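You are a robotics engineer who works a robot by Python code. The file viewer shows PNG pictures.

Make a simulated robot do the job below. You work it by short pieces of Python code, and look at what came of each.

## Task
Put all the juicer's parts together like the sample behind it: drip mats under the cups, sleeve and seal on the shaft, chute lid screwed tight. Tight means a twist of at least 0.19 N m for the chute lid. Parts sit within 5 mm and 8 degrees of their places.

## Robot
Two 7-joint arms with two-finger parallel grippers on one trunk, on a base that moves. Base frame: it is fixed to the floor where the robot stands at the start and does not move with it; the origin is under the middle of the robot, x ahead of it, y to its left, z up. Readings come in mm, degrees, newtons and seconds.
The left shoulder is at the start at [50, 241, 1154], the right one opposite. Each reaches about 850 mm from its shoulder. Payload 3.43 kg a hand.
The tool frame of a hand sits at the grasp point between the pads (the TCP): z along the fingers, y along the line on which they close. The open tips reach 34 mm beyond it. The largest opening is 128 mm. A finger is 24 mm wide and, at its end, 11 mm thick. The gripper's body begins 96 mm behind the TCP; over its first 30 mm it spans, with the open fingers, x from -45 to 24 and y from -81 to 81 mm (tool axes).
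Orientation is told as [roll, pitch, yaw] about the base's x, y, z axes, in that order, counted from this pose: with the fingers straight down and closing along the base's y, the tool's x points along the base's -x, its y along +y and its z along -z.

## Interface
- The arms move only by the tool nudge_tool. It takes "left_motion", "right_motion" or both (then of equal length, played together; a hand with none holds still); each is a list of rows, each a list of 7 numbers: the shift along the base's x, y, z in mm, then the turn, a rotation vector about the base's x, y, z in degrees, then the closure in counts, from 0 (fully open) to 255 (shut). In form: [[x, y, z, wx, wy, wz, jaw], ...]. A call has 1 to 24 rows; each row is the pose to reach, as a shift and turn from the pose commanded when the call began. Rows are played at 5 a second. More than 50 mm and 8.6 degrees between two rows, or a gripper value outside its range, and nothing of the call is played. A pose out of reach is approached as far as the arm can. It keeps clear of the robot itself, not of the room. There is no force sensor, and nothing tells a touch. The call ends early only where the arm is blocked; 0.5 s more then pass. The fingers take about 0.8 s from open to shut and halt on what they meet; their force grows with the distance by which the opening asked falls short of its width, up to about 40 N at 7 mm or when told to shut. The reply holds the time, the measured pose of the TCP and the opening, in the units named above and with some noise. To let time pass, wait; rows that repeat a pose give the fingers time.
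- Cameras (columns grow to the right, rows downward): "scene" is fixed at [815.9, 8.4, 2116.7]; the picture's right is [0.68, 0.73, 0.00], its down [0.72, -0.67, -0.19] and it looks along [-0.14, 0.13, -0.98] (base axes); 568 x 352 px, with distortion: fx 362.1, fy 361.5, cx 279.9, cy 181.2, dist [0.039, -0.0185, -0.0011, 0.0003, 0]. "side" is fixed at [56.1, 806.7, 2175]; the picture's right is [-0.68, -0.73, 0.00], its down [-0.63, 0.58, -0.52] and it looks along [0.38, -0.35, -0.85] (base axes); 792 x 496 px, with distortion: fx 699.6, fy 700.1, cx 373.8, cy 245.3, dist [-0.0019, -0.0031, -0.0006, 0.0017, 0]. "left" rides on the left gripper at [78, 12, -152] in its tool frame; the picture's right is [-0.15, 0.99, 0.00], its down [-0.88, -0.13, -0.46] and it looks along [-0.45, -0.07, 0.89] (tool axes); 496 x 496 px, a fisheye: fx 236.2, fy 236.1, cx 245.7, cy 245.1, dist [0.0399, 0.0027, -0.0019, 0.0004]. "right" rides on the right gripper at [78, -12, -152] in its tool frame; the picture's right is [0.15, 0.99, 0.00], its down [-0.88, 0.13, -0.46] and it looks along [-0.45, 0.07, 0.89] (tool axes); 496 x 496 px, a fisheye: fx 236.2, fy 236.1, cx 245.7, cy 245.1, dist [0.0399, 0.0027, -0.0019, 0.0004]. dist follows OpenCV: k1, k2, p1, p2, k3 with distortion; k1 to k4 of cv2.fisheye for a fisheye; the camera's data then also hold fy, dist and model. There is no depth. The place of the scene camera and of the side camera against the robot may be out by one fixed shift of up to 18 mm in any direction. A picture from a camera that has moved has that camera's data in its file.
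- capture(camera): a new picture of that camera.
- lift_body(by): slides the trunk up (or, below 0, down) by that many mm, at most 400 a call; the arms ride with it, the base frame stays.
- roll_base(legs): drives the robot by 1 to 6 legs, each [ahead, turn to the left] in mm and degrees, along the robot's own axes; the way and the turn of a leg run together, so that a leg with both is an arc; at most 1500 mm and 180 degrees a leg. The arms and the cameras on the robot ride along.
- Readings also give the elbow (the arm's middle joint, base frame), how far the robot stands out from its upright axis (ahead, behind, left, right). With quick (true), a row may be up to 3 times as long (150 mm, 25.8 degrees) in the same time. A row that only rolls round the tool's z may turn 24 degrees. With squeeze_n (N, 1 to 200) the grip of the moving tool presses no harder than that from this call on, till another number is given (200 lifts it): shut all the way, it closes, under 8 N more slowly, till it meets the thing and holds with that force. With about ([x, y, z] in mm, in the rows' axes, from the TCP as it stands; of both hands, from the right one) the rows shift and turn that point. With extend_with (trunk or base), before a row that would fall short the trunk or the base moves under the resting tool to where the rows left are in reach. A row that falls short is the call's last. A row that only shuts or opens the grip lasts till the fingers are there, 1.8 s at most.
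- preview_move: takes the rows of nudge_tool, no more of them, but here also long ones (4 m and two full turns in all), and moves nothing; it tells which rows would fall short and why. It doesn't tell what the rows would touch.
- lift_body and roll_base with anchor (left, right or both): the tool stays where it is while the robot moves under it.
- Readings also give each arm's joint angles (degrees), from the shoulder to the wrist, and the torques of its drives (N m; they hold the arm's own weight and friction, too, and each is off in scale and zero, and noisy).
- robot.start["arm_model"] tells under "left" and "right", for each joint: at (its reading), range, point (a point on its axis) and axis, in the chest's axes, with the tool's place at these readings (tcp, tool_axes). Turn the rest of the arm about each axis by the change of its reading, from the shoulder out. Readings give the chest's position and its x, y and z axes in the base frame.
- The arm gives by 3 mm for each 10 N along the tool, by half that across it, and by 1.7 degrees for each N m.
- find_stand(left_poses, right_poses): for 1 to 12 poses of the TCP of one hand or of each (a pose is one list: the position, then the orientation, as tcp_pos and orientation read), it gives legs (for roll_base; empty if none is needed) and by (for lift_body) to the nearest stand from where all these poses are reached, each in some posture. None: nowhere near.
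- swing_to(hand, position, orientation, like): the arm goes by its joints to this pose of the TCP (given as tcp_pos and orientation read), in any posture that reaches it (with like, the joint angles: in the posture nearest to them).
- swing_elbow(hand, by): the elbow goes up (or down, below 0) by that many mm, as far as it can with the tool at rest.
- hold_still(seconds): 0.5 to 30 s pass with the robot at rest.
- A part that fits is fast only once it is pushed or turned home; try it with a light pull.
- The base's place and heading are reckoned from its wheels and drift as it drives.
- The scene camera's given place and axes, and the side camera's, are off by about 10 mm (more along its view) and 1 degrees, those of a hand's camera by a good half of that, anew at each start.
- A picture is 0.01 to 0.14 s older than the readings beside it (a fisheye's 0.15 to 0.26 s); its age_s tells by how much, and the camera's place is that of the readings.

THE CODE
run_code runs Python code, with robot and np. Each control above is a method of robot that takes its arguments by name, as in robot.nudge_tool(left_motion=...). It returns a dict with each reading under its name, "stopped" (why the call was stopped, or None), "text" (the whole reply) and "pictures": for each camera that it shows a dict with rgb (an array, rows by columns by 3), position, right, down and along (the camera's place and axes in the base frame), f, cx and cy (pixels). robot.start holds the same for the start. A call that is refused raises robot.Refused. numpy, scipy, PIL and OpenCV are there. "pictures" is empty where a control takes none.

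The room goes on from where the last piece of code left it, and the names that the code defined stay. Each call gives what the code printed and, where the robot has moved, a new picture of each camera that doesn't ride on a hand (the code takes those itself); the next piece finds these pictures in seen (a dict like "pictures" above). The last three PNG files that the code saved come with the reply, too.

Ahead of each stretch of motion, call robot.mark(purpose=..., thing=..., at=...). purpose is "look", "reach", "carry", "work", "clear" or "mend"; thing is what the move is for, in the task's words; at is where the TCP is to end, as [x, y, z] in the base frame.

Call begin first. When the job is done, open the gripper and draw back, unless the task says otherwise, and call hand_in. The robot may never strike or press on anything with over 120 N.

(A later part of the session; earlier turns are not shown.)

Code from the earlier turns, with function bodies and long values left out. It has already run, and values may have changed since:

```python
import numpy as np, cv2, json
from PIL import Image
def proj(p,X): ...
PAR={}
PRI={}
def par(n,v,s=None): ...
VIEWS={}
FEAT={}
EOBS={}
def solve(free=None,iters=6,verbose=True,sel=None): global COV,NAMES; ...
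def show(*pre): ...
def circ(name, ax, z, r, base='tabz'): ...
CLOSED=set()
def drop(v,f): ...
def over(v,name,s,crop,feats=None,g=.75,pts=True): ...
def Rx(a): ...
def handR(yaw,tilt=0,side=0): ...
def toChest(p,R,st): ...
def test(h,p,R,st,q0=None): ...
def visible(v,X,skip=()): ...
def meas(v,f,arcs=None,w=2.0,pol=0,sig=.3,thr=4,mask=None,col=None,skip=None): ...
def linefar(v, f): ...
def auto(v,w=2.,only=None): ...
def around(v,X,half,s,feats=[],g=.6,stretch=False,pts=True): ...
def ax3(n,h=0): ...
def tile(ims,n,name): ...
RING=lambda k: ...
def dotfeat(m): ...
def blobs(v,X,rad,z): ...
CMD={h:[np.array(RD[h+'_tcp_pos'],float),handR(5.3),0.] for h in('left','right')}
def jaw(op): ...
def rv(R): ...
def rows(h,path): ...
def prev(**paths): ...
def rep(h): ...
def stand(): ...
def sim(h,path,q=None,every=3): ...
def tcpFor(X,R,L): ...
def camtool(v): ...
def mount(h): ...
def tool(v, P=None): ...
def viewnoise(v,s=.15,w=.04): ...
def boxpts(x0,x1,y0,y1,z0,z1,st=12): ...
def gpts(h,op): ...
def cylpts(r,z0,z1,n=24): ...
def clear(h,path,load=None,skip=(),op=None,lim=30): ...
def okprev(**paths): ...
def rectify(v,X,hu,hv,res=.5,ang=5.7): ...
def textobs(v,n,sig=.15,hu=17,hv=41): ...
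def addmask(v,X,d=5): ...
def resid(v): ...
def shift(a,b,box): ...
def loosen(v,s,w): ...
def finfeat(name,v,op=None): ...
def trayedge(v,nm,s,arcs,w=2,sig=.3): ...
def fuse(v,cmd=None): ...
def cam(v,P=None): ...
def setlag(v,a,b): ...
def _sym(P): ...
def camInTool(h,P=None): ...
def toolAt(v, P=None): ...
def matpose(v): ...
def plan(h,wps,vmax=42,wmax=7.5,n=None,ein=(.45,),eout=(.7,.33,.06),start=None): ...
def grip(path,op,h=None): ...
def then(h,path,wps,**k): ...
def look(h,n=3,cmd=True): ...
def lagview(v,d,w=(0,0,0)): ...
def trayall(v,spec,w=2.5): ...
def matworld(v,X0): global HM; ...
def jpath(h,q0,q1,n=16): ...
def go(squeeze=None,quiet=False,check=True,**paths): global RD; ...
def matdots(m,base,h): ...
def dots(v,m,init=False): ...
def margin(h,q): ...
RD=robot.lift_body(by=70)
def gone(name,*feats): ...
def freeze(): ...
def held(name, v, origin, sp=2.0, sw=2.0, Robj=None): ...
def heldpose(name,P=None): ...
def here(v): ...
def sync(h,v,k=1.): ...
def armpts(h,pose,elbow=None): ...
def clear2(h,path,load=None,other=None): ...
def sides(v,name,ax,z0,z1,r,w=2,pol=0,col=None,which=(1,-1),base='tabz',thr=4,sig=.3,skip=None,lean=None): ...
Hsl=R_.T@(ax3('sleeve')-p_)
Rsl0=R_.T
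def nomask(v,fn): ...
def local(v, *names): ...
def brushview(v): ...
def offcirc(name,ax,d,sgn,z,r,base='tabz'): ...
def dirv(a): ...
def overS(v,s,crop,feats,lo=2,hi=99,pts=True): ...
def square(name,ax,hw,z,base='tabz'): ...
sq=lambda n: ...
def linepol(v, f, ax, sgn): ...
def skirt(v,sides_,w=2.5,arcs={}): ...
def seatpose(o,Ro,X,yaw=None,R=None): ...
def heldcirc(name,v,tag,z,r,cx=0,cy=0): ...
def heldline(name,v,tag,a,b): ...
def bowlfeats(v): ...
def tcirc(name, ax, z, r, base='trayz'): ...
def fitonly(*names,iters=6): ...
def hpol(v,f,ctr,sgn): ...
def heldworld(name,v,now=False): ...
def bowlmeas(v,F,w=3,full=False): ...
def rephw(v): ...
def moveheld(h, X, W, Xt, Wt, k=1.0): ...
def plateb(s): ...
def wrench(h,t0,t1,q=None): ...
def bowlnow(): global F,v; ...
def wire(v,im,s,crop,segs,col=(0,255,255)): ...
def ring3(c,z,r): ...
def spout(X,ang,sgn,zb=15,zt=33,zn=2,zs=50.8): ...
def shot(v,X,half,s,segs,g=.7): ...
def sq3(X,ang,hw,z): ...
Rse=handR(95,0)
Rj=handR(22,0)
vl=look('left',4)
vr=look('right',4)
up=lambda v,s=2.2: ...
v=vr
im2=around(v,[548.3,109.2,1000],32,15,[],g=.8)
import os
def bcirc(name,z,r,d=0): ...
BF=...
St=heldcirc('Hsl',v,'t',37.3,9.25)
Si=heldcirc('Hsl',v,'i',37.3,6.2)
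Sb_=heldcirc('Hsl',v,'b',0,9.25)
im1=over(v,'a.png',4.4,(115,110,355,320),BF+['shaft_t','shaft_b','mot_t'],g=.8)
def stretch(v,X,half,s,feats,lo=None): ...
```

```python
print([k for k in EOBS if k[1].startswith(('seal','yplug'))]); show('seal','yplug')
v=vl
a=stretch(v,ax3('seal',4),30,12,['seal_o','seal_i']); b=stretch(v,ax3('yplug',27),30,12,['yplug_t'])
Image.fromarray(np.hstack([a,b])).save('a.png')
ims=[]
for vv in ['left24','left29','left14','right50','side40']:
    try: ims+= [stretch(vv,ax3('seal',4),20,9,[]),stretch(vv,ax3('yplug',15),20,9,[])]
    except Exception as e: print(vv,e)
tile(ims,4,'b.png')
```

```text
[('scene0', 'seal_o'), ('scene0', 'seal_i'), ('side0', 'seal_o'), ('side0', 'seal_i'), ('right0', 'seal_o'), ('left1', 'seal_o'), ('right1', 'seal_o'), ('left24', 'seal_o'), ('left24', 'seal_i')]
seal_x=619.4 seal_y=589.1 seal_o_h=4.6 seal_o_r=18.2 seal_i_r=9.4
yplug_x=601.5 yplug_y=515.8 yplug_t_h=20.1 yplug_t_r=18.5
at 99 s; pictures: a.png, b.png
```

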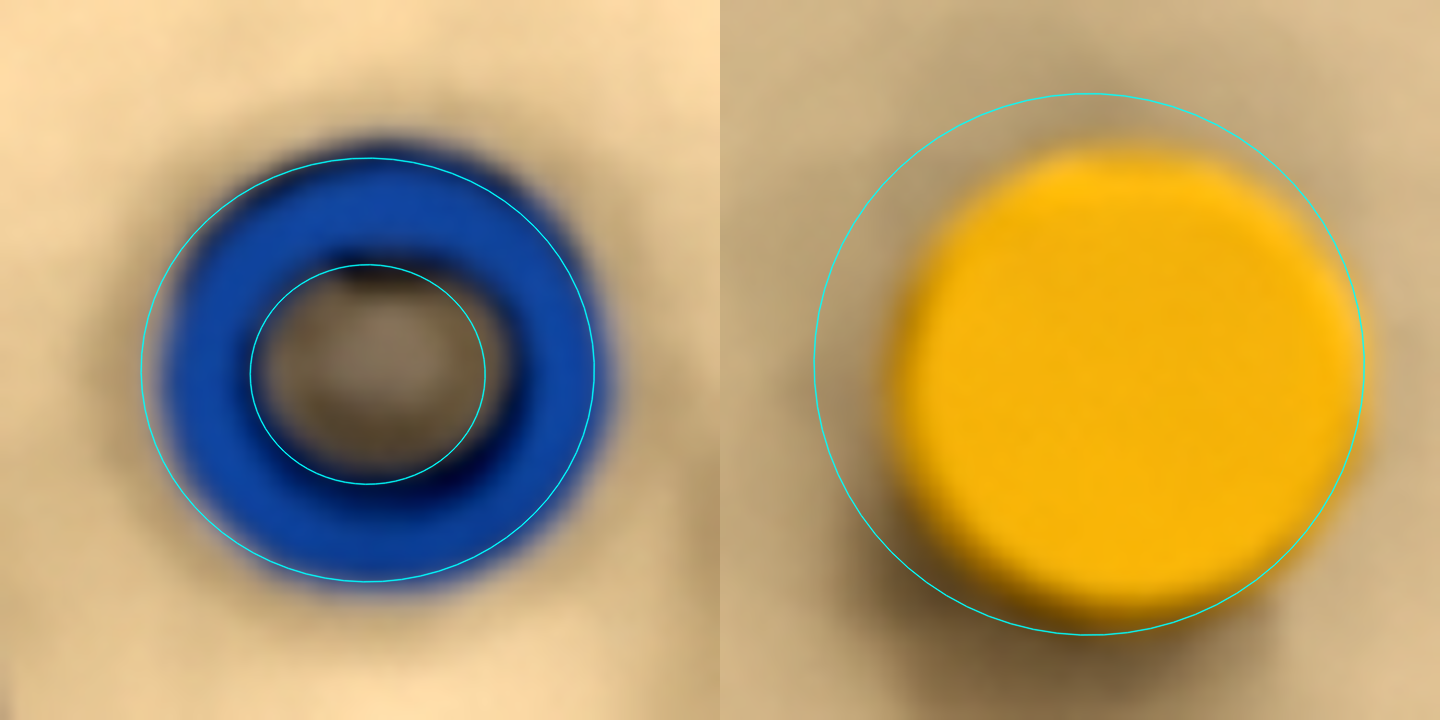

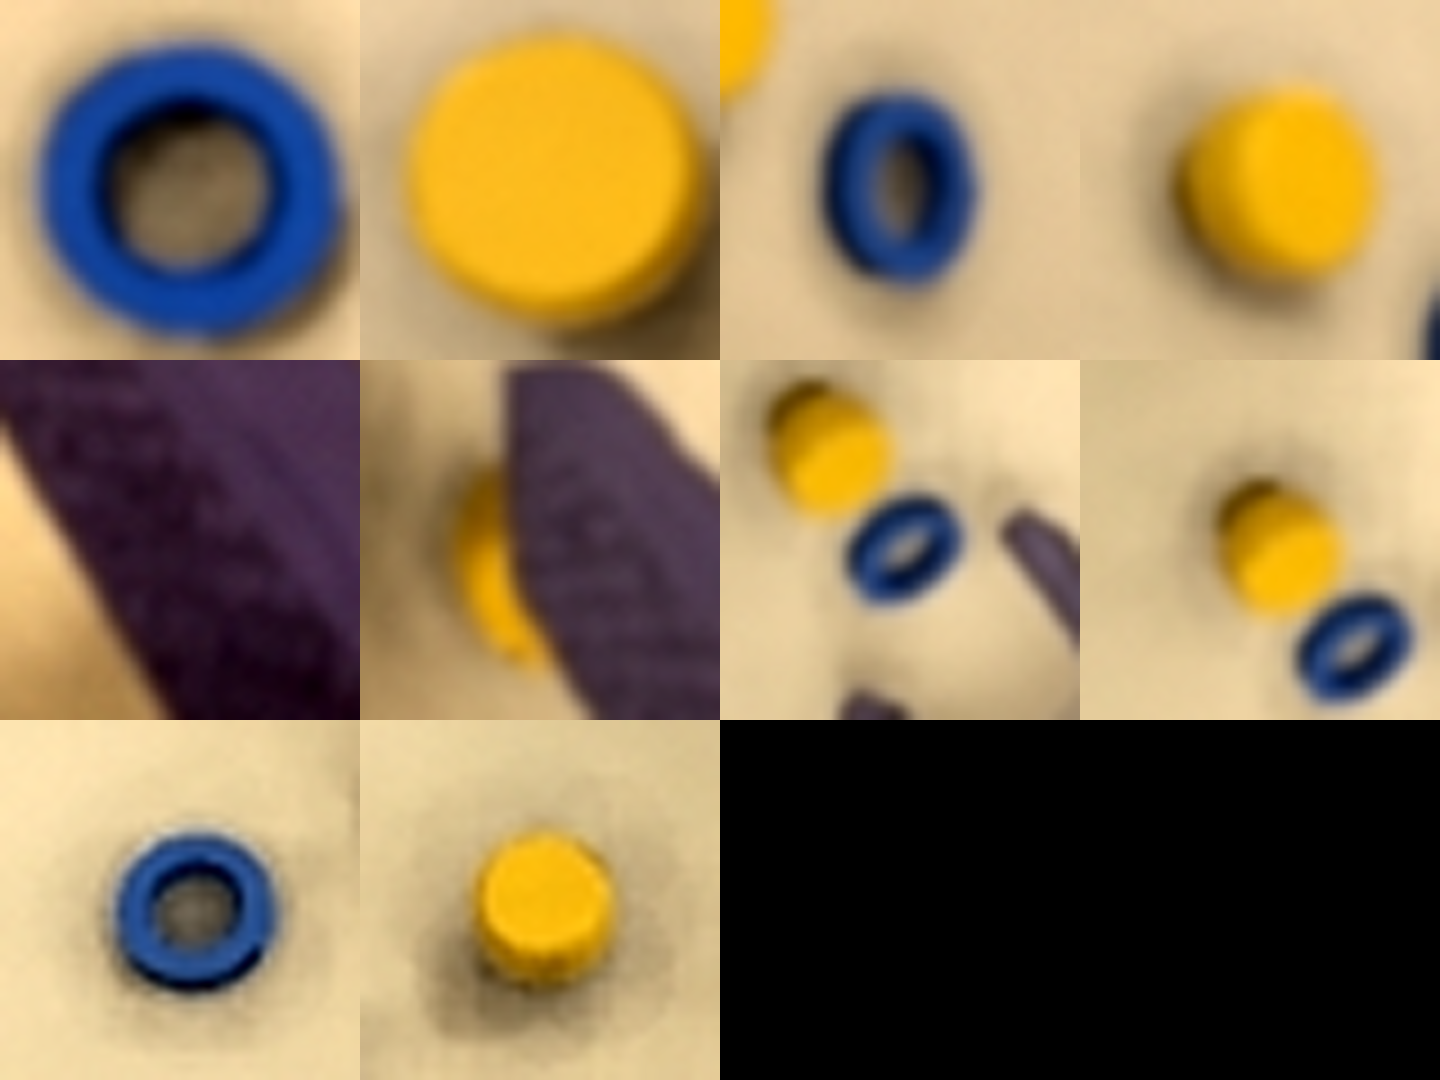

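```python
for k in list(EOBS):
    if k[1].startswith(('seal','yplug')): drop(*k)
def setp(n,x,s): PAR[n]=x; PRI[n]=(x,s)
setp('seal_o_h',8,5); setp('seal_o_r',18,3); setp('seal_i_r',10.3,3); setp('seal_x',618,10); setp('seal_y',589.5,10); par('zero',0,1e-4)
circ('seal_o','seal','seal_o_h','seal_o_r'); circ('seal_i','seal','seal_o_h','seal_i_r'); circ('seal_b','seal','zero','seal_o_r'); circ('seal_ib','seal','zero','seal_i_r')
setp('yplug_t_h',29,8); setp('yplug_t_r',15.8,3); setp('yplug_x',599.5,10); setp('yplug_y',516.5,10); setp('yplug_m_h',13,8)
circ('yplug_t','yplug','yplug_t_h','yplug_t_r'); circ('yplug_m','yplug','yplug_m_h','yplug_t_r')
VS=['left49','left24','left29','right50']
lagview('left49',[0,0,1.5])
for w in(3,2,1.5):
    for vv in VS:
        meas(vv,'seal_o',[(90,270)],w,col=(.8,.5,-.2)); meas(vv,'seal_b',[(-85,85)],w,col=(.8,.5,-.2))
        if vv in('left49','left24'): meas(vv,'seal_i',[(-80,80)],w,col=(-.7,-.3,.7),thr=2); meas(vv,'seal_ib',[(100,260)],w,col=(-.8,-.5,.2),thr=2)
        meas(vv,'yplug_t',[(90,270)],w,col=(-.3,0,.9))
        if vv in('left29',): meas(vv,'yplug_m',[(-85,-45),(45,85)],w,col=(-.3,0,.9))
        if vv in('left49','left24'): meas(vv,'yplug_m',[(-85,85)],w,col=(-.6,-.2,.8))
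    fitonly('seal','yplug')
show('seal','yplug')
ims=[]
for vv in VS: ims+= [stretch(vv,ax3('seal',4),22,8,['seal_o','seal_b','seal_i','seal_ib']),stretch(vv,ax3('yplug',20),22,8,['yplug_t','yplug_m'])]
tile(ims,4,'b.png')
```

```text
seal_x=618.6(0.1) seal_y=589.2(0.1) seal_o_h=6.0(0.3) seal_o_r=18.1(0.1) seal_i_r=10.3(0.1)
yplug_x=599.9(0.1) yplug_y=517.1(0.1) yplug_t_h=24.8(0.3) yplug_t_r=15.6(0.1) yplug_m_h=16.3(0.6)
at 99 s; pictures: b.png
```

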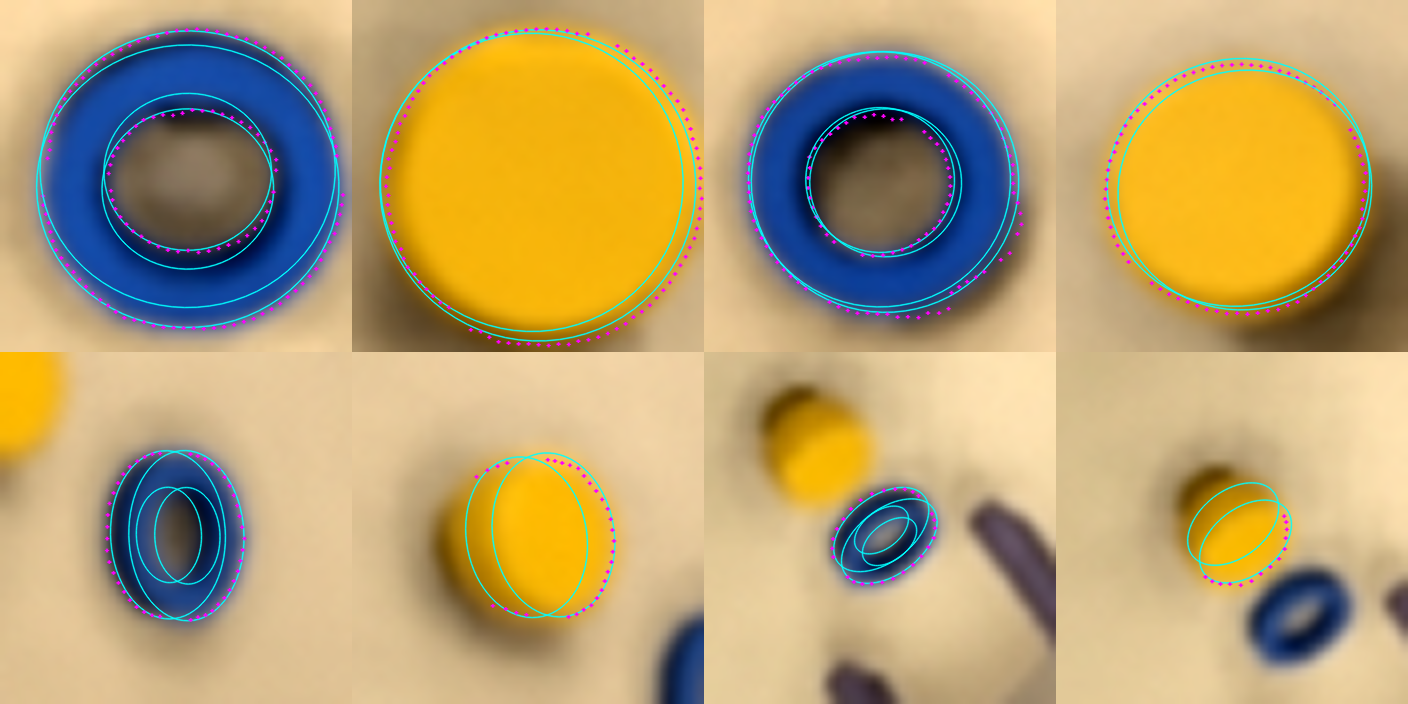

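```python
local('left49'); pl,Rl=here('left49'); print(pl,CMD['left'][0],ax3('seal'))
tg=ax3('seal',35.0); off=pl-CMD['left'][0]; off[2]=.5
Pg=tg-off*np.array([.8,.8,1])
pL=plan('left',[(Pg,Rse,jaw(50))],eout=(.6,.25,.05)); 
c=CMD['right'][0]+np.array([.35,-.85,0])
pR=[(c+[0,0,-2.5],Rj,CMD['right'][2]),(c+[0,0,-5.5],Rj,CMD['right'][2]),(c+[0,0,-9],Rj,CMD['right'][2]),(c+[0,0,-13],Rj,CMD['right'][2])]
print(len(pL),Pg)
T0=list(RD['right_joint torques'])
robot.mark(purpose='carry',thing='sleeve',at=[float(x) for x in pR[-1][0]])
go(left=pL,right=pR)
print(wrench('right',T0,RD['right_joint torques']))
vl=look('left',4); vr=look('right',4)
v=vr; textobs(v,'tP'); textobs(v,'tJ'); trayall(v,{'n':[(.03,.3),(.45,.97)],'r':[(.6,.95)],'l':[(.05,.35)]}); local(v)
St=heldcirc('Hsl',v,'t',37.3,9.25); Si=heldcirc('Hsl',v,'i',37.3,6.2); Sb_=heldcirc('Hsl',v,'b',0,9.25)
Image.fromarray(np.hstack([stretch(v,[548.3,109.2,1000],30,12,ff) for ff in([],['shaft_t','shaft_b','B.hole',St,Si,Sb_])])).save('b.png')
print(heldworld('Hsl',v,True)[0])
Image.fromarray(stretch(vl,ax3('seal',4),50,8,['seal_o','seal_b'])).save('a.png')
```

```text
[618.81972555 588.31179782 868.69950954] [619.42277713 589.09853858 867.68904436] [618.62885591 589.20423923 801.68904436]
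4 [619.11129717 589.83363184 836.18904436]
left t 100.5 pos [619.2 589.9 835.2] err [ 0.1  0.1 -1. ] [ 0.2 -0.1 -0.1] open 52.5 q [85.4, 65.4, -115.3, 66.5, -79.5, 62.3, -91.3] elbow [355.3, 538.2, 1210.4] tq [10.75, 1.41, 5.03, -1.32, -0.06, -0.03, 0.0] chest [209.1, 9.9, 1229.0]
right t 100.5 pos [ 549.4  109.3 1048.6] err [0.5 0.8 1.1] [-0.2  0.   0. ] open 17.8 q [110.0, 0.9, -99.1, 96.9, -70.7, 79.6, -104.2] elbow [574.9, -184.7, 1332.9] tq [13.15, 4.09, 5.86, -1.88, -1.01, 0.02, 0.04] chest [209.1, 9.9, 1229.0]
[-1.03  1.05  1.4  -0.48  0.67  0.03]
left51 tool-cmd [-0.37 -1.02 -0.89] [ 0.11 -0.02 -0.07]
right52 tool-cmd [0.2  1.45 1.18] [-0.13  0.06  0.03]
[548.20638959 109.56887733 997.7549297 ]
at 101 s; pictures: scene, side, b.png, a.png
```

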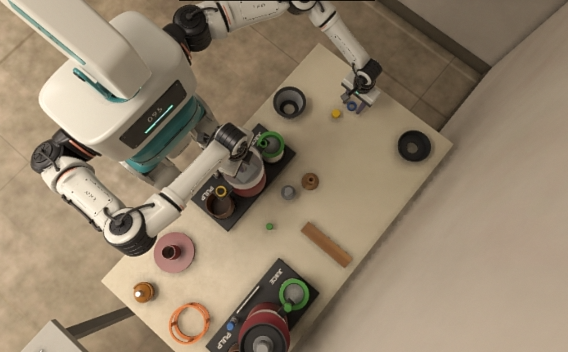

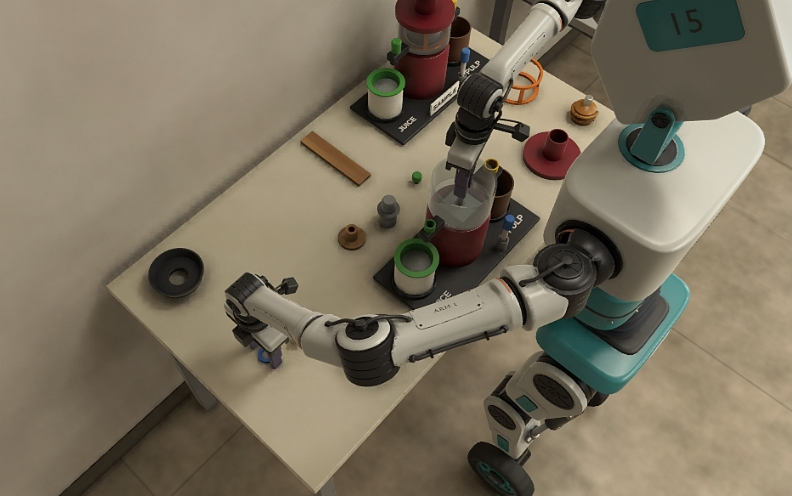

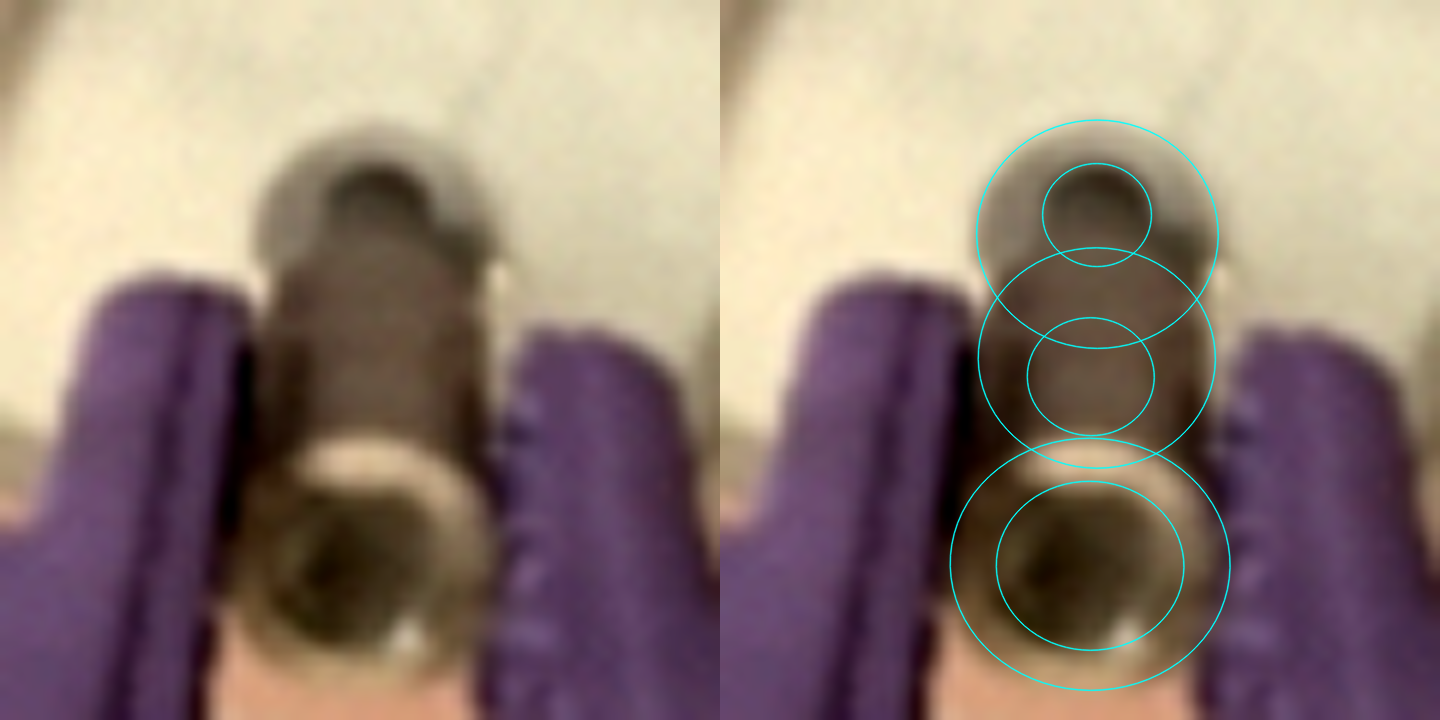

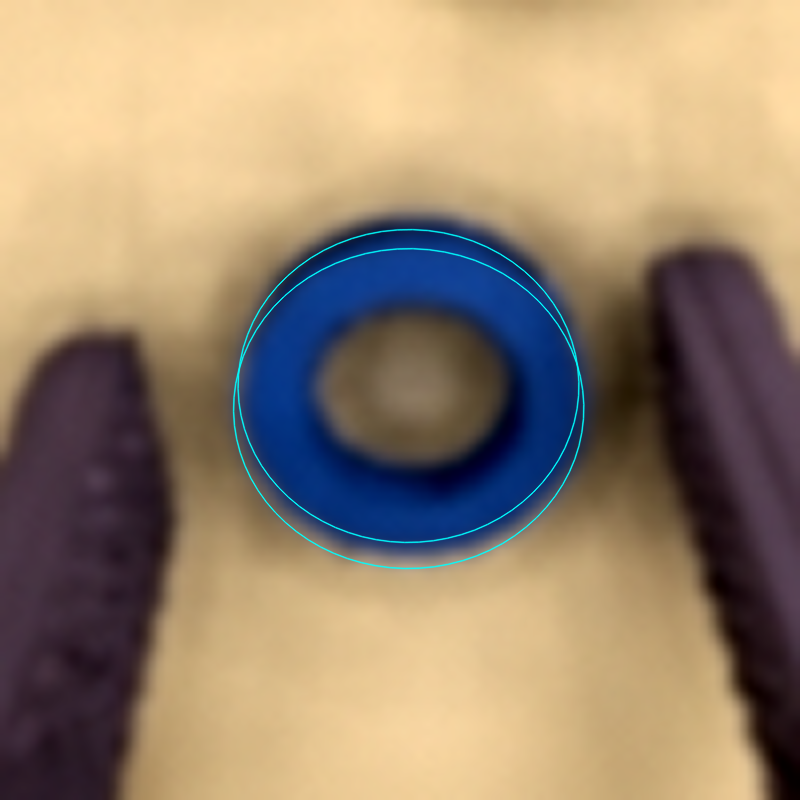

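```python
c=CMD['right'][0].copy(); c[:2]+=[0,-.2]
pR=plan('right',[(np.r_[c[:2],1012.6],Rj)],vmax=12,ein=(.7,),eout=(.7,.4,.1))
pl=CMD['left'][0]+[0,0,.5]
pL=[(pl,Rse,jaw(30))]*len(pR)
robot.mark(purpose='work',thing='sleeve',at=[float(x) for x in pR[-1][0]])
go(left=pL,right=pR,squeeze=200)
print(len(pR),wrench('right',T0,RD['right_joint torques']))
vl=look('left',4); vr=look('right',4,cmd=False)
v=vr; textobs(v,'tP'); textobs(v,'tJ'); trayall(v,{'n':[(.03,.3),(.45,.97)],'r':[(.6,.95)],'l':[(.05,.35)]}); local(v)
St=heldcirc('Hsl',v,'t',37.3,9.25); Si=heldcirc('Hsl',v,'i',37.3,6.2); Sb_=heldcirc('Hsl',v,'b',0,9.25)
Image.fromarray(np.hstack([stretch(v,[548.3,109.2,990],30,12,ff) for ff in([],['shaft_t','B.hole',St,Si,Sb_])])).save('b.png')
print(heldworld('Hsl',v,True)[0])
Image.fromarray(stretch(vl,ax3('seal',4),50,8,['seal_o','seal_b'])).save('a.png')
```

```text
left t 101.9 pos [617.8 589.4 837.3] err [-1.3 -0.4  0.6] [ 0.2 -0.2 -0.1] open 34.8 q [85.4, 65.5, -115.3, 66.7, -79.6, 62.2, -91.2] elbow [355.3, 538.2, 1210.4] tq [10.2, 0.21, 5.26, -1.67, 0.05, -0.03, -0.06] chest [209.8, 8.4, 1230.2]
right t 101.9 pos [ 548.8  107.7 1018. ] err [-0.1 -0.6  5.4] [ 0.1 -0.3  0. ] open 17.8 q [107.3, 0.8, -101.7, 98.3, -74.3, 76.6, -102.8] elbow [574.0, -184.0, 1316.9] tq [8.47, 1.55, 0.91, -0.19, -0.41, 0.39, 0.05] chest [209.8, 8.4, 1230.2]
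6 [ 0.6   1.06 16.45 -0.07  0.56  0.05]
left53 tool-cmd [-1.24 -1.22  0.47] [ 0.13 -0.09 -0.07]
right54 tool-cmd [0.29 0.35 5.52] [ 0.12 -0.28  0.01]
[548.24497072 108.89497916 966.10718078]
at 102 s; pictures: scene, side, b.png, a.png
```

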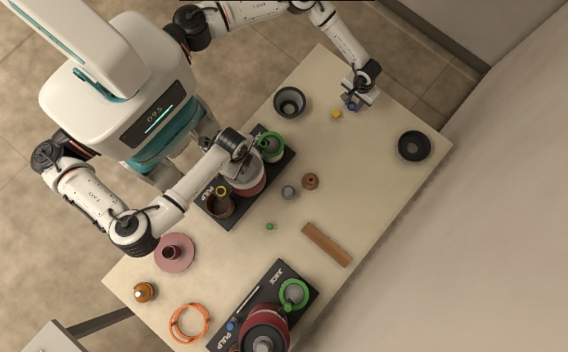

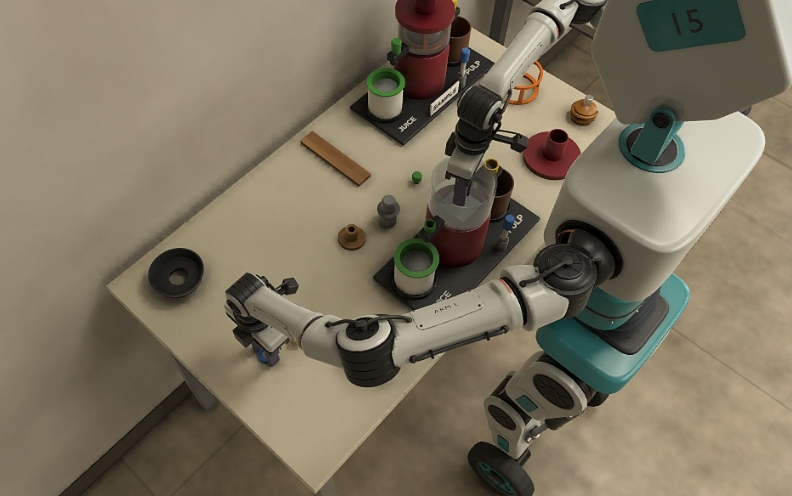

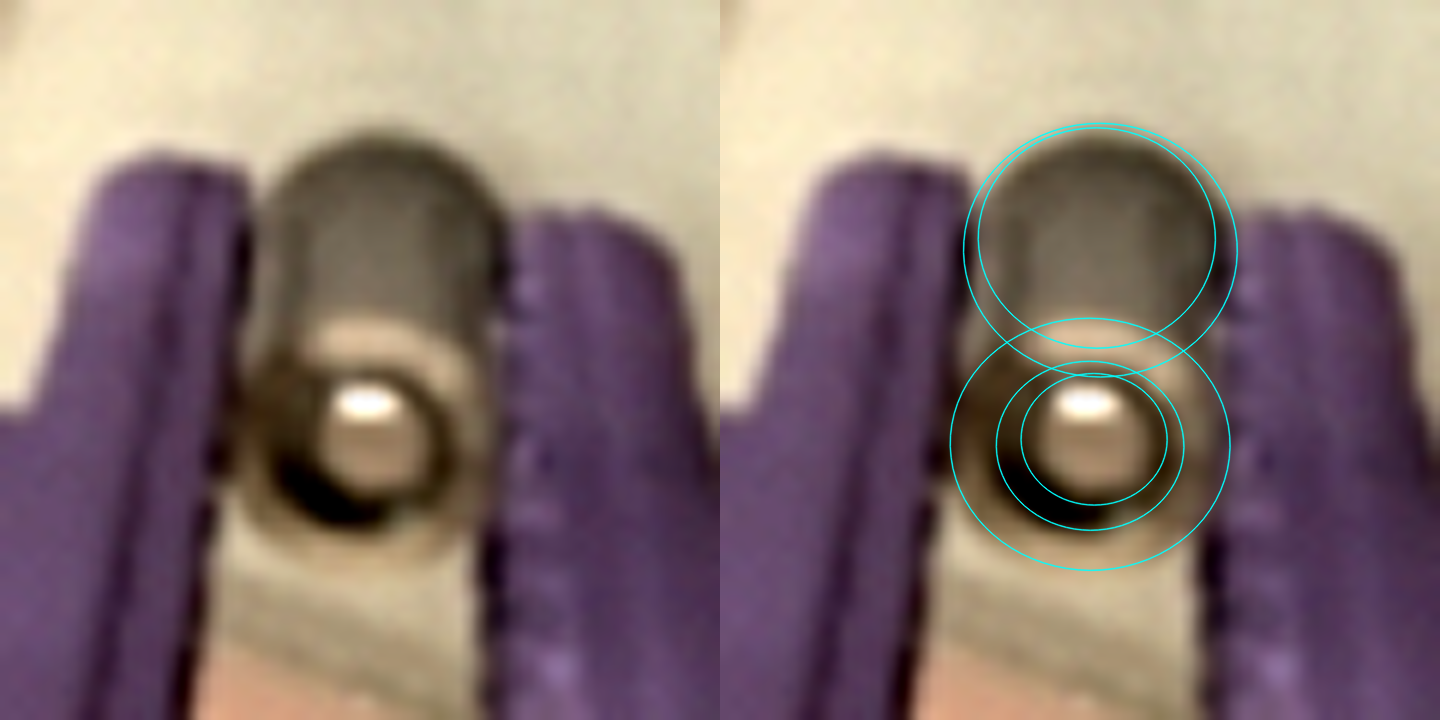

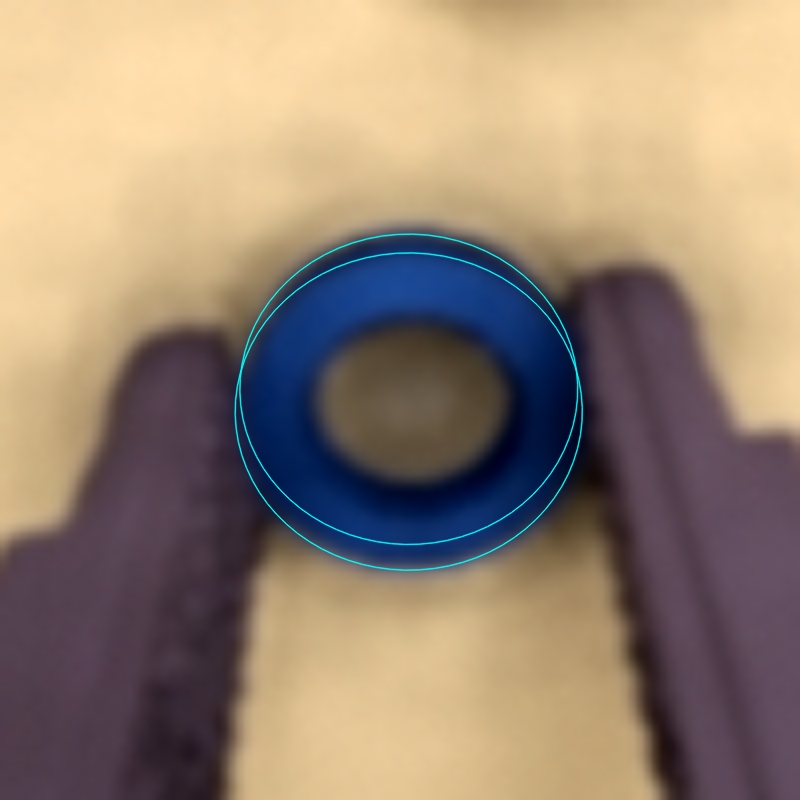

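```python
c=CMD['right'][0].copy()
pR=[(np.r_[c[:2],1017],Rj,CMD['right'][2]),(np.r_[c[:2],1020.6],Rj,CMD['right'][2])]
robot.mark(purpose='work',thing='sleeve',at=[float(x) for x in pR[-1][0]])
go(right=pR)
print(wrench('right',T0,RD['right_joint torques']))
# the held seal, measured while it still lies on the table
v=vl; 
for w in(2,1.5):
    meas(v,'seal_i',[(-80,80)],w,col=(-.7,-.3,.7),thr=2); meas(v,'seal_ib',[(100,260)],w,col=(-.8,-.5,.2),thr=2)
    meas(v,'seal_o',[(130,230)],w,col=(.8,.5,-.2)); meas(v,'seal_b',[(-50,50)],w,col=(.8,.5,-.2))
    solve(free=lambda n:n.startswith(v+'_'),sel=lambda a,f:a==v,verbose=False)
pl,Rl=toolAt(v); print(pl,Rl.T@(ax3('seal')-pl)); Hse=Rl.T@(ax3('seal')-pl); Rse0=Rl.T
```

```text
right t 102.7 pos [ 549.2  110.  1020.7] err [0.3 1.7 0.1] [-0.1 -0.  -0. ] open 17.8 q [107.5, 0.6, -101.4, 98.1, -73.9, 77.1, -102.9] elbow [575.7, -184.7, 1317.4] tq [13.51, 2.04, 6.06, -1.65, -0.14, 0.29, 0.01] chest [209.6, 9.1, 1228.1]
[ 1.21 -0.53 -0.57  0.25  0.43  0.01]
[618.31343925 588.99219111 836.72608379] [-0.11399078 -0.25486069 35.03798847]
at 103 s; pictures: scene, side
```

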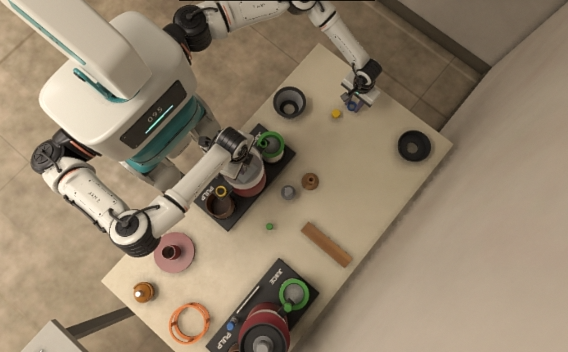

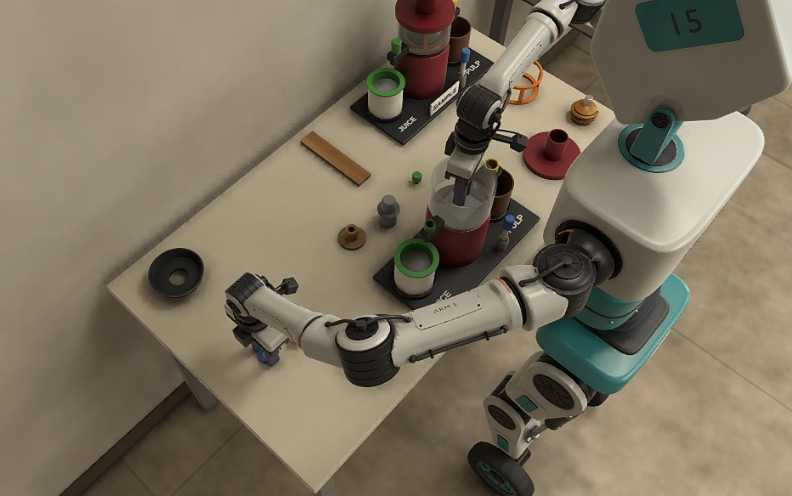

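```python
c=CMD['right'][0].copy(); j=CMD['right'][2]
pR=[(np.r_[c[:2],z],Rj,j) for z in(1016,1011,1007.5)]
robot.mark(purpose='work',thing='sleeve',at=[float(c[0]),float(c[1]),1017.])
go(right=pR)
print(wrench('right',T0,RD['right_joint torques']))
vr=look('right',4,cmd=False)
v=vr; textobs(v,'tP'); textobs(v,'tJ'); trayall(v,{'n':[(.03,.3),(.45,.97)],'r':[(.6,.95)],'l':[(.05,.35)]}); local(v)
St=heldcirc('Hsl',v,'t',37.3,9.25); Si=heldcirc('Hsl',v,'i',37.3,6.2); Sb_=heldcirc('Hsl',v,'b',0,9.25)
Image.fromarray(np.hstack([stretch(v,[548.3,109.2,990],30,12,ff) for ff in([],['shaft_t','B.hole',St,Si,Sb_])])).save('b.png')
print(heldworld('Hsl',v,True)[0])
```

```text
right t 103.7 pos [ 549.5  108.9 1014.8] err [0.6 0.6 7.3] [-0.1 -0.4 -0.1] open 18.0 q [107.0, 0.5, -101.8, 98.0, -74.6, 76.7, -102.6] elbow [577.7, -182.2, 1316.7] tq [7.35, -0.52, 0.28, -0.38, -0.48, -0.66, -0.02] chest [208.8, 7.8, 1230.6]
[ 5.800e-01 -4.100e+00  2.172e+01  1.500e-01  5.100e-01 -2.000e-02]
right55 tool-cmd [0.4  0.93 7.8 ] [-0.07 -0.35 -0.12]
[548.62591743 109.27706843 964.40344741]
at 104 s; pictures: scene, side, b.png
```

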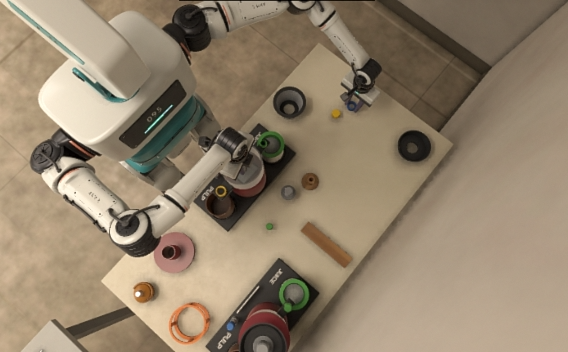

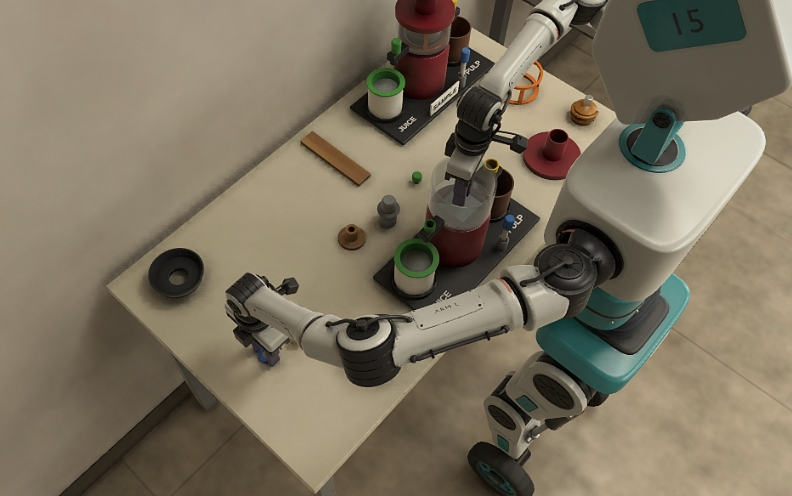

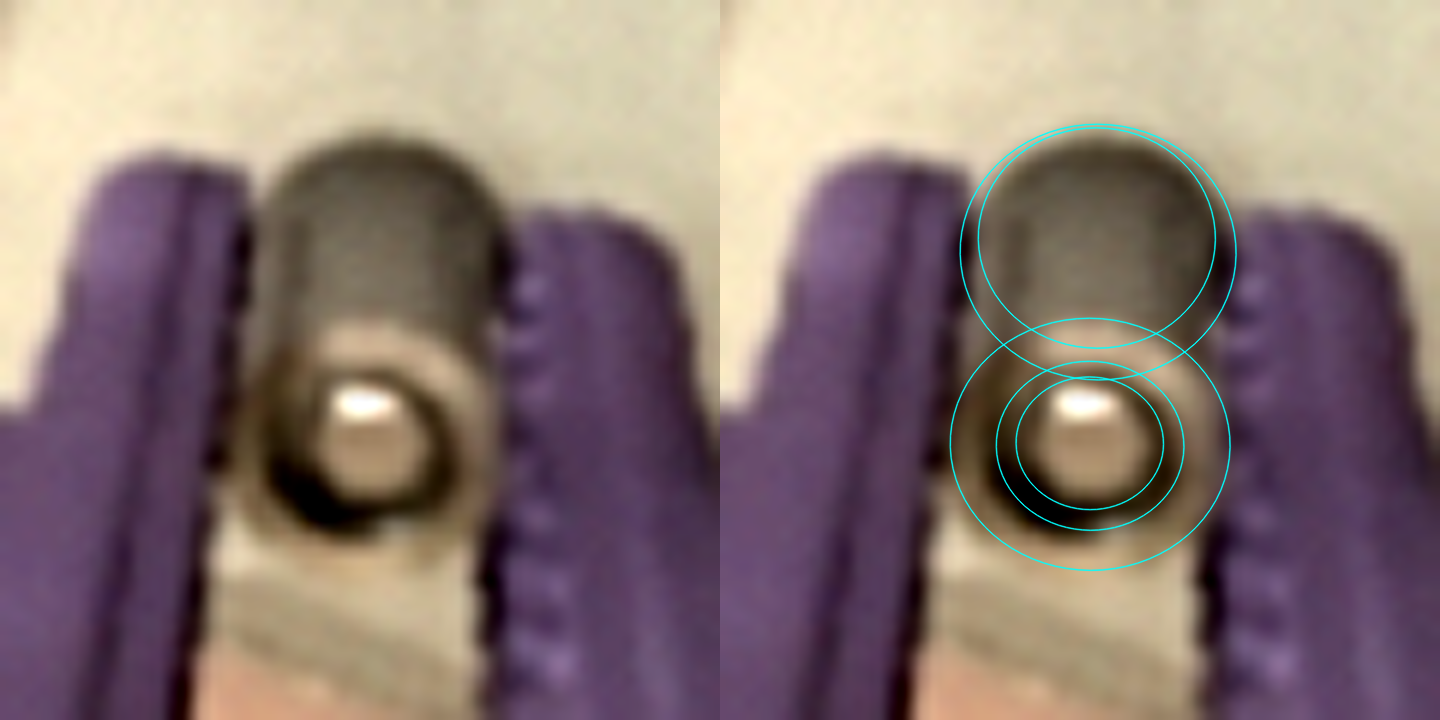

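```python
import time; time.sleep(.4)
r=robot.capture(camera='right'); print(r['text'][:900])
vr=look('right',6,cmd=False)
v=vr; textobs(v,'tP'); textobs(v,'tJ'); trayall(v,{'n':[(.03,.3),(.45,.97)],'r':[(.6,.95)],'l':[(.05,.35)]}); loosen(v,1.5,.1); local(v)
print(heldworld('Hsl',v,True)[0])
def crop(v,x0,y0,n,s):
    im=VIEWS[v]['p']['rgb'][y0:y0+n,x0:x0+n].astype(float); im=np.clip((im-35)/(175-35),0,1)*255
    im=np.ascontiguousarray(np.clip(cv2.resize(im,None,fx=s,fy=s,interpolation=cv2.INTER_CUBIC),0,255).astype(np.uint8))
    for y in range(0,n,5): cv2.line(im,(0,y*s),(n*s,y*s),(0,255,255),1)
    return im
Image.fromarray(np.hstack([crop(vv,222,208,42,9) for vv in('right52','right54','right55',vr)])).save('b.png')
for vv in('right50','right52','right54','right55',vr):
    im=VIEWS[vv]['p']['rgb'].astype(float).mean(2)[208:250,240:244].mean(1); print(vv,im.round().astype(int))
```

```text
taken
right56 tool-cmd [0.4  0.93 7.8 ] [-0.07 -0.35 -0.12]
[548.45231158 109.46303904 965.28542909]
right50 [67 68 69 69 68 68 67 66 65 66 66 65 64 64 65 67 67 65 64 66 77 92 94 89
 77 62 55 52 52 51 49 49 50 51 53 56 60 68 75 82 86 87]
right52 [56 59 61 63 65 66 65 65 64 64 65 64 64 63 64 65 65 64 64 66 76 90 92 88
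 75 61 56 54 53 52 51 51 52 53 55 57 60 67 74 80 85 86]
right54 [ 94  95  96  93  85  70  59  56  59  61  63  64  66  67  68  68  69  69
  70  71  79  89  91  85  71  63  88 119 102  77  73  74  76  75  63  48
  41  46  62  77  84  87]
right55 [ 93  94  94  92  85  72  58  55  57  60  62  63  64  66  66  67  68  69
  68  68  73  82  86  84  72  62  83 114  99  78  74  76  77  76  69  54
  41  50  59  73  84  86]
right56 [ 91  92  93  90  83  70  57  54  56  58  60  62  63  64  65  66  66  67
  67  67  72  80  85  83  72  61  82 112  98  75  72  74  76  75  68  53
  40  49  58  71  82  84]
at 104 s; pictures: b.png
```

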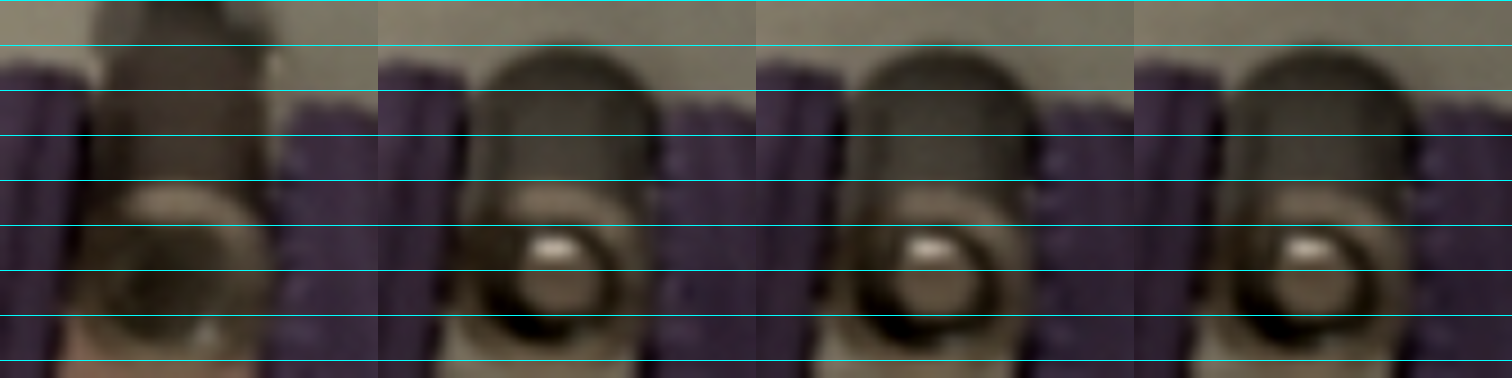

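```python
c=CMD['right'][0].copy(); j=CMD['right'][2]
pR=[(np.r_[c[:2],1013.8],Rj,j),(np.r_[c[:2],1014.2],Rj,jaw(36)),(np.r_[c[:2],1014.2],Rj,jaw(36))][:2]
pR=[pR[0]]+[(pR[0][0],Rj,jaw(36))]
robot.mark(purpose='clear',thing='sleeve',at=[float(x) for x in pR[-1][0]])
go(right=pR)
vr=look('right',6,cmd=False)
v=vr; textobs(v,'tP'); textobs(v,'tJ'); trayall(v,{'n':[(.03,.3),(.45,.97)],'r':[(.6,.95)],'l':[(.05,.35)]}); loosen(v,.6,.1); local(v); print(here(v)[0])
Image.fromarray(np.hstack([crop(vv,218,205,50,9) for vv in('right54','right56',vr)])).save('b.png')
for vv in('right54',vr):
    im=VIEWS[vv]['p']['rgb'].astype(float).mean(2)[208:250,240:244].mean(1); print(vv,im.round().astype(int))
```

```text
right t 104.5 pos [ 547.5  109.  1012.2] err [-1.4  0.7 -1.6] [-0.1 -0.4 -0.2] open 35.6 q [106.9, 0.4, -102.0, 98.6, -74.9, 76.3, -102.0] elbow [577.1, -181.7, 1316.8] tq [12.38, 1.9, 5.98, -1.3, -0.04, 0.02, -0.02] chest [209.8, 9.9, 1229.3]
right57 tool-cmd [-0.76  0.9  -1.23] [-0.06 -0.39 -0.19]
[ 547.77808278  108.99035793 1014.26379683]
right54 [ 94  95  96  93  85  70  59  56  59  61  63  64  66  67  68  68  69  69
  70  71  79  89  91  85  71  63  88 119 102  77  73  74  76  75  63  48
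  41  46  62  77  84  87]
right57 [ 97  97  95  95  96  96  89  74  60  54  56  59  60  62  62  64  65  66
  67  67  67  67  69  79  91  96  92  74  66  95 120 108  91  87  88  89
  90  83  61  53  69  89]
at 105 s; pictures: scene, side, b.png
```

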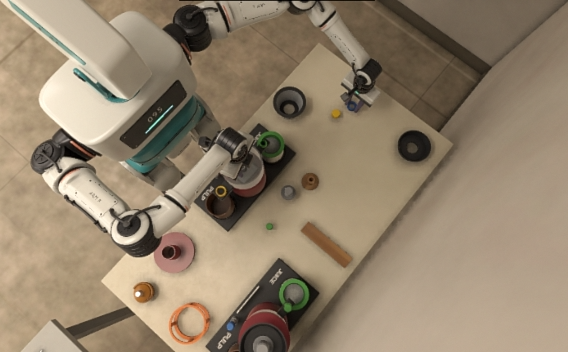

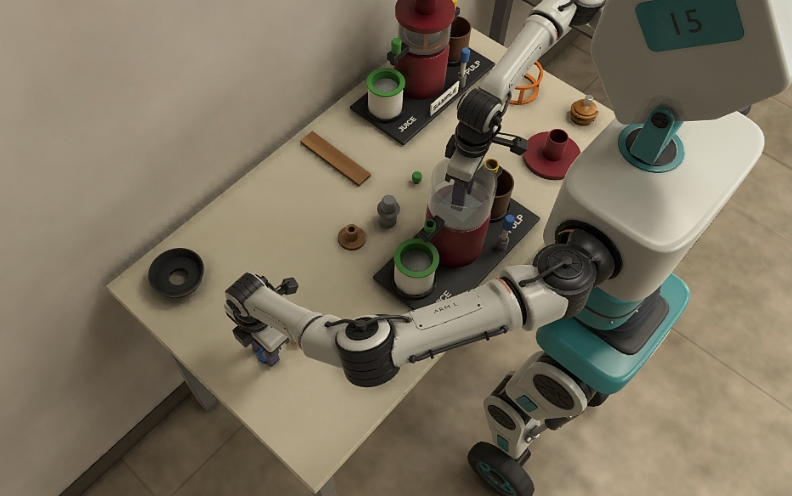

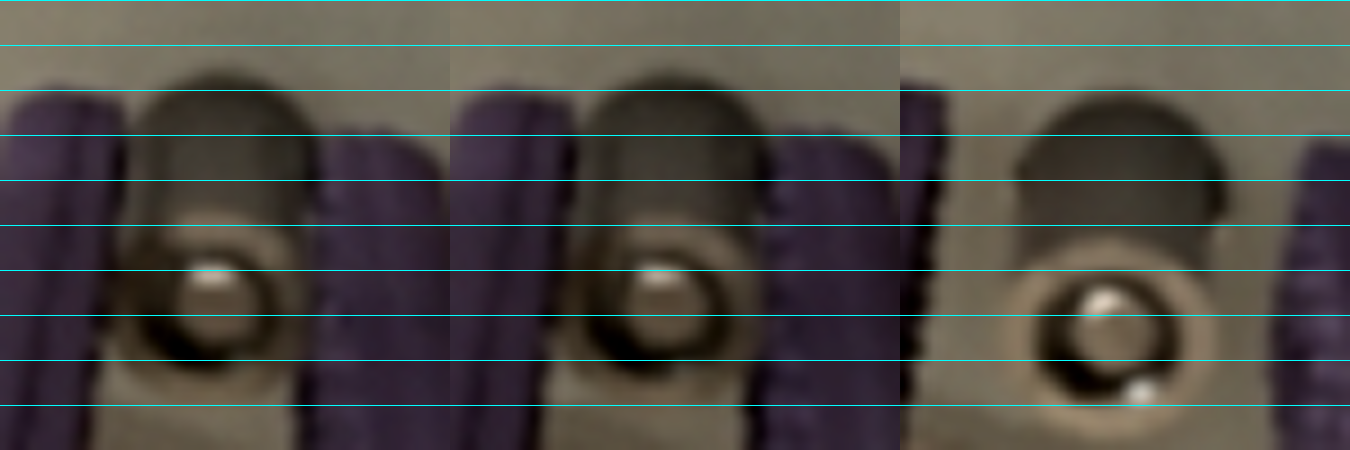

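```python
show('cage','str','auger','lid','chute','SB','S_')
print([k for k in EOBS if k[1].startswith(('cage','str_','auger','lid','chute'))])
S3=np.array([957,-184,1010.])
ims=[]
for vv in ['side40','right50','right4','left9','left10','right11']:
    try: ims.append(around(vv,S3,55,4.3,[],g=.7))
    except Exception as e: print(vv,e)
tile(ims,3,'a.png')
ims=[]
for vv in ['side0','scene0','right11','right32','right34','right50']:
    try: ims.append(around(vv,ax3('cage',30),58,4,['cage_t','cage_b'],g=.8,pts=False))
    except Exception as e: print(vv,e)
tile(ims,3,'b.png')
```

```text
cage_x=776.9 cage_y=-362.5 cage_t_h=58.8 cage_t_r=60.3 cage_b_r=60.9
strainer_x=459.5 strainer_y=410.7 str_o_h=64.8 str_o_r=60.8 str_i_r=47.5 str_hole_h=2.5 str_hole_r=21.3 stray_x=940.2 stray_y=-185.5 stray_a=5.3 strayb_x=0.0 strayb_y=0.0 strayb_a=0.0
auger_x=592.0 auger_y=-411.2
lid_x=561.8 lid_y=-254.5 lid_t_h=11.3 lid_t_r=70.3
chute_t_h=80.0 chute_t_r=25.0
SB_x=957.4 SB_y=-183.9 SB_a=95.4 SB_z=954.0
S_x=957.0 S_y=-179.0
[('scene0', 'str_o'), ('scene0', 'str_i'), ('scene0', 'str_hole'), ('scene0', 'lid_t'), ('scene0', 'cage_t'), ('scene0', 'cage_b'), ('side0', 'str_o'), ('side0', 'str_i'), ('side0', 'str_hole'), ('side0', 'lid_t'), ('side0', 'cage_t'), ('side0', 'cage_b'), ('left0', 'str_o'), ('left0', 'str_i'), ('left0', 'lid_t'), ('right0', 'str_o'), ('right0', 'str_i'), ('right0', 'lid_t'), ('left0', 'str_hole'), ('left1', 'str_o'), ('left1', 'str_i'), ('left1', 'lid_t'), ('left1', 'cage_t'), ('left1', 'cage_b'), ('right1', 'str_o'), ('right1', 'str_i'), ('right1', 'lid_t'), ('right1', 'cage_t'), ('right1', 'cage_b'), ('right4', 'lid_t'), ('right11', 'lid_t'), ('right11', 'cage_t'), ('right11', 'cage_b'), ('left14', 'str_o'), ('left14', 'str_i'), ('left14', 'str_hole'), ('left18', 'str_o'),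 ('left19', 'str_o'), ('left19', 'str_i'), ('left19', 'str_hole'), ('left23', 'str_o'), ('left29', 'str_o'), ('right32', 'lid_t'), ('right32', 'cage_t'), ('right32', 'cage_b'), ('left37', 'str_o')]
at 105 s; pictures: a.png, b.png
```

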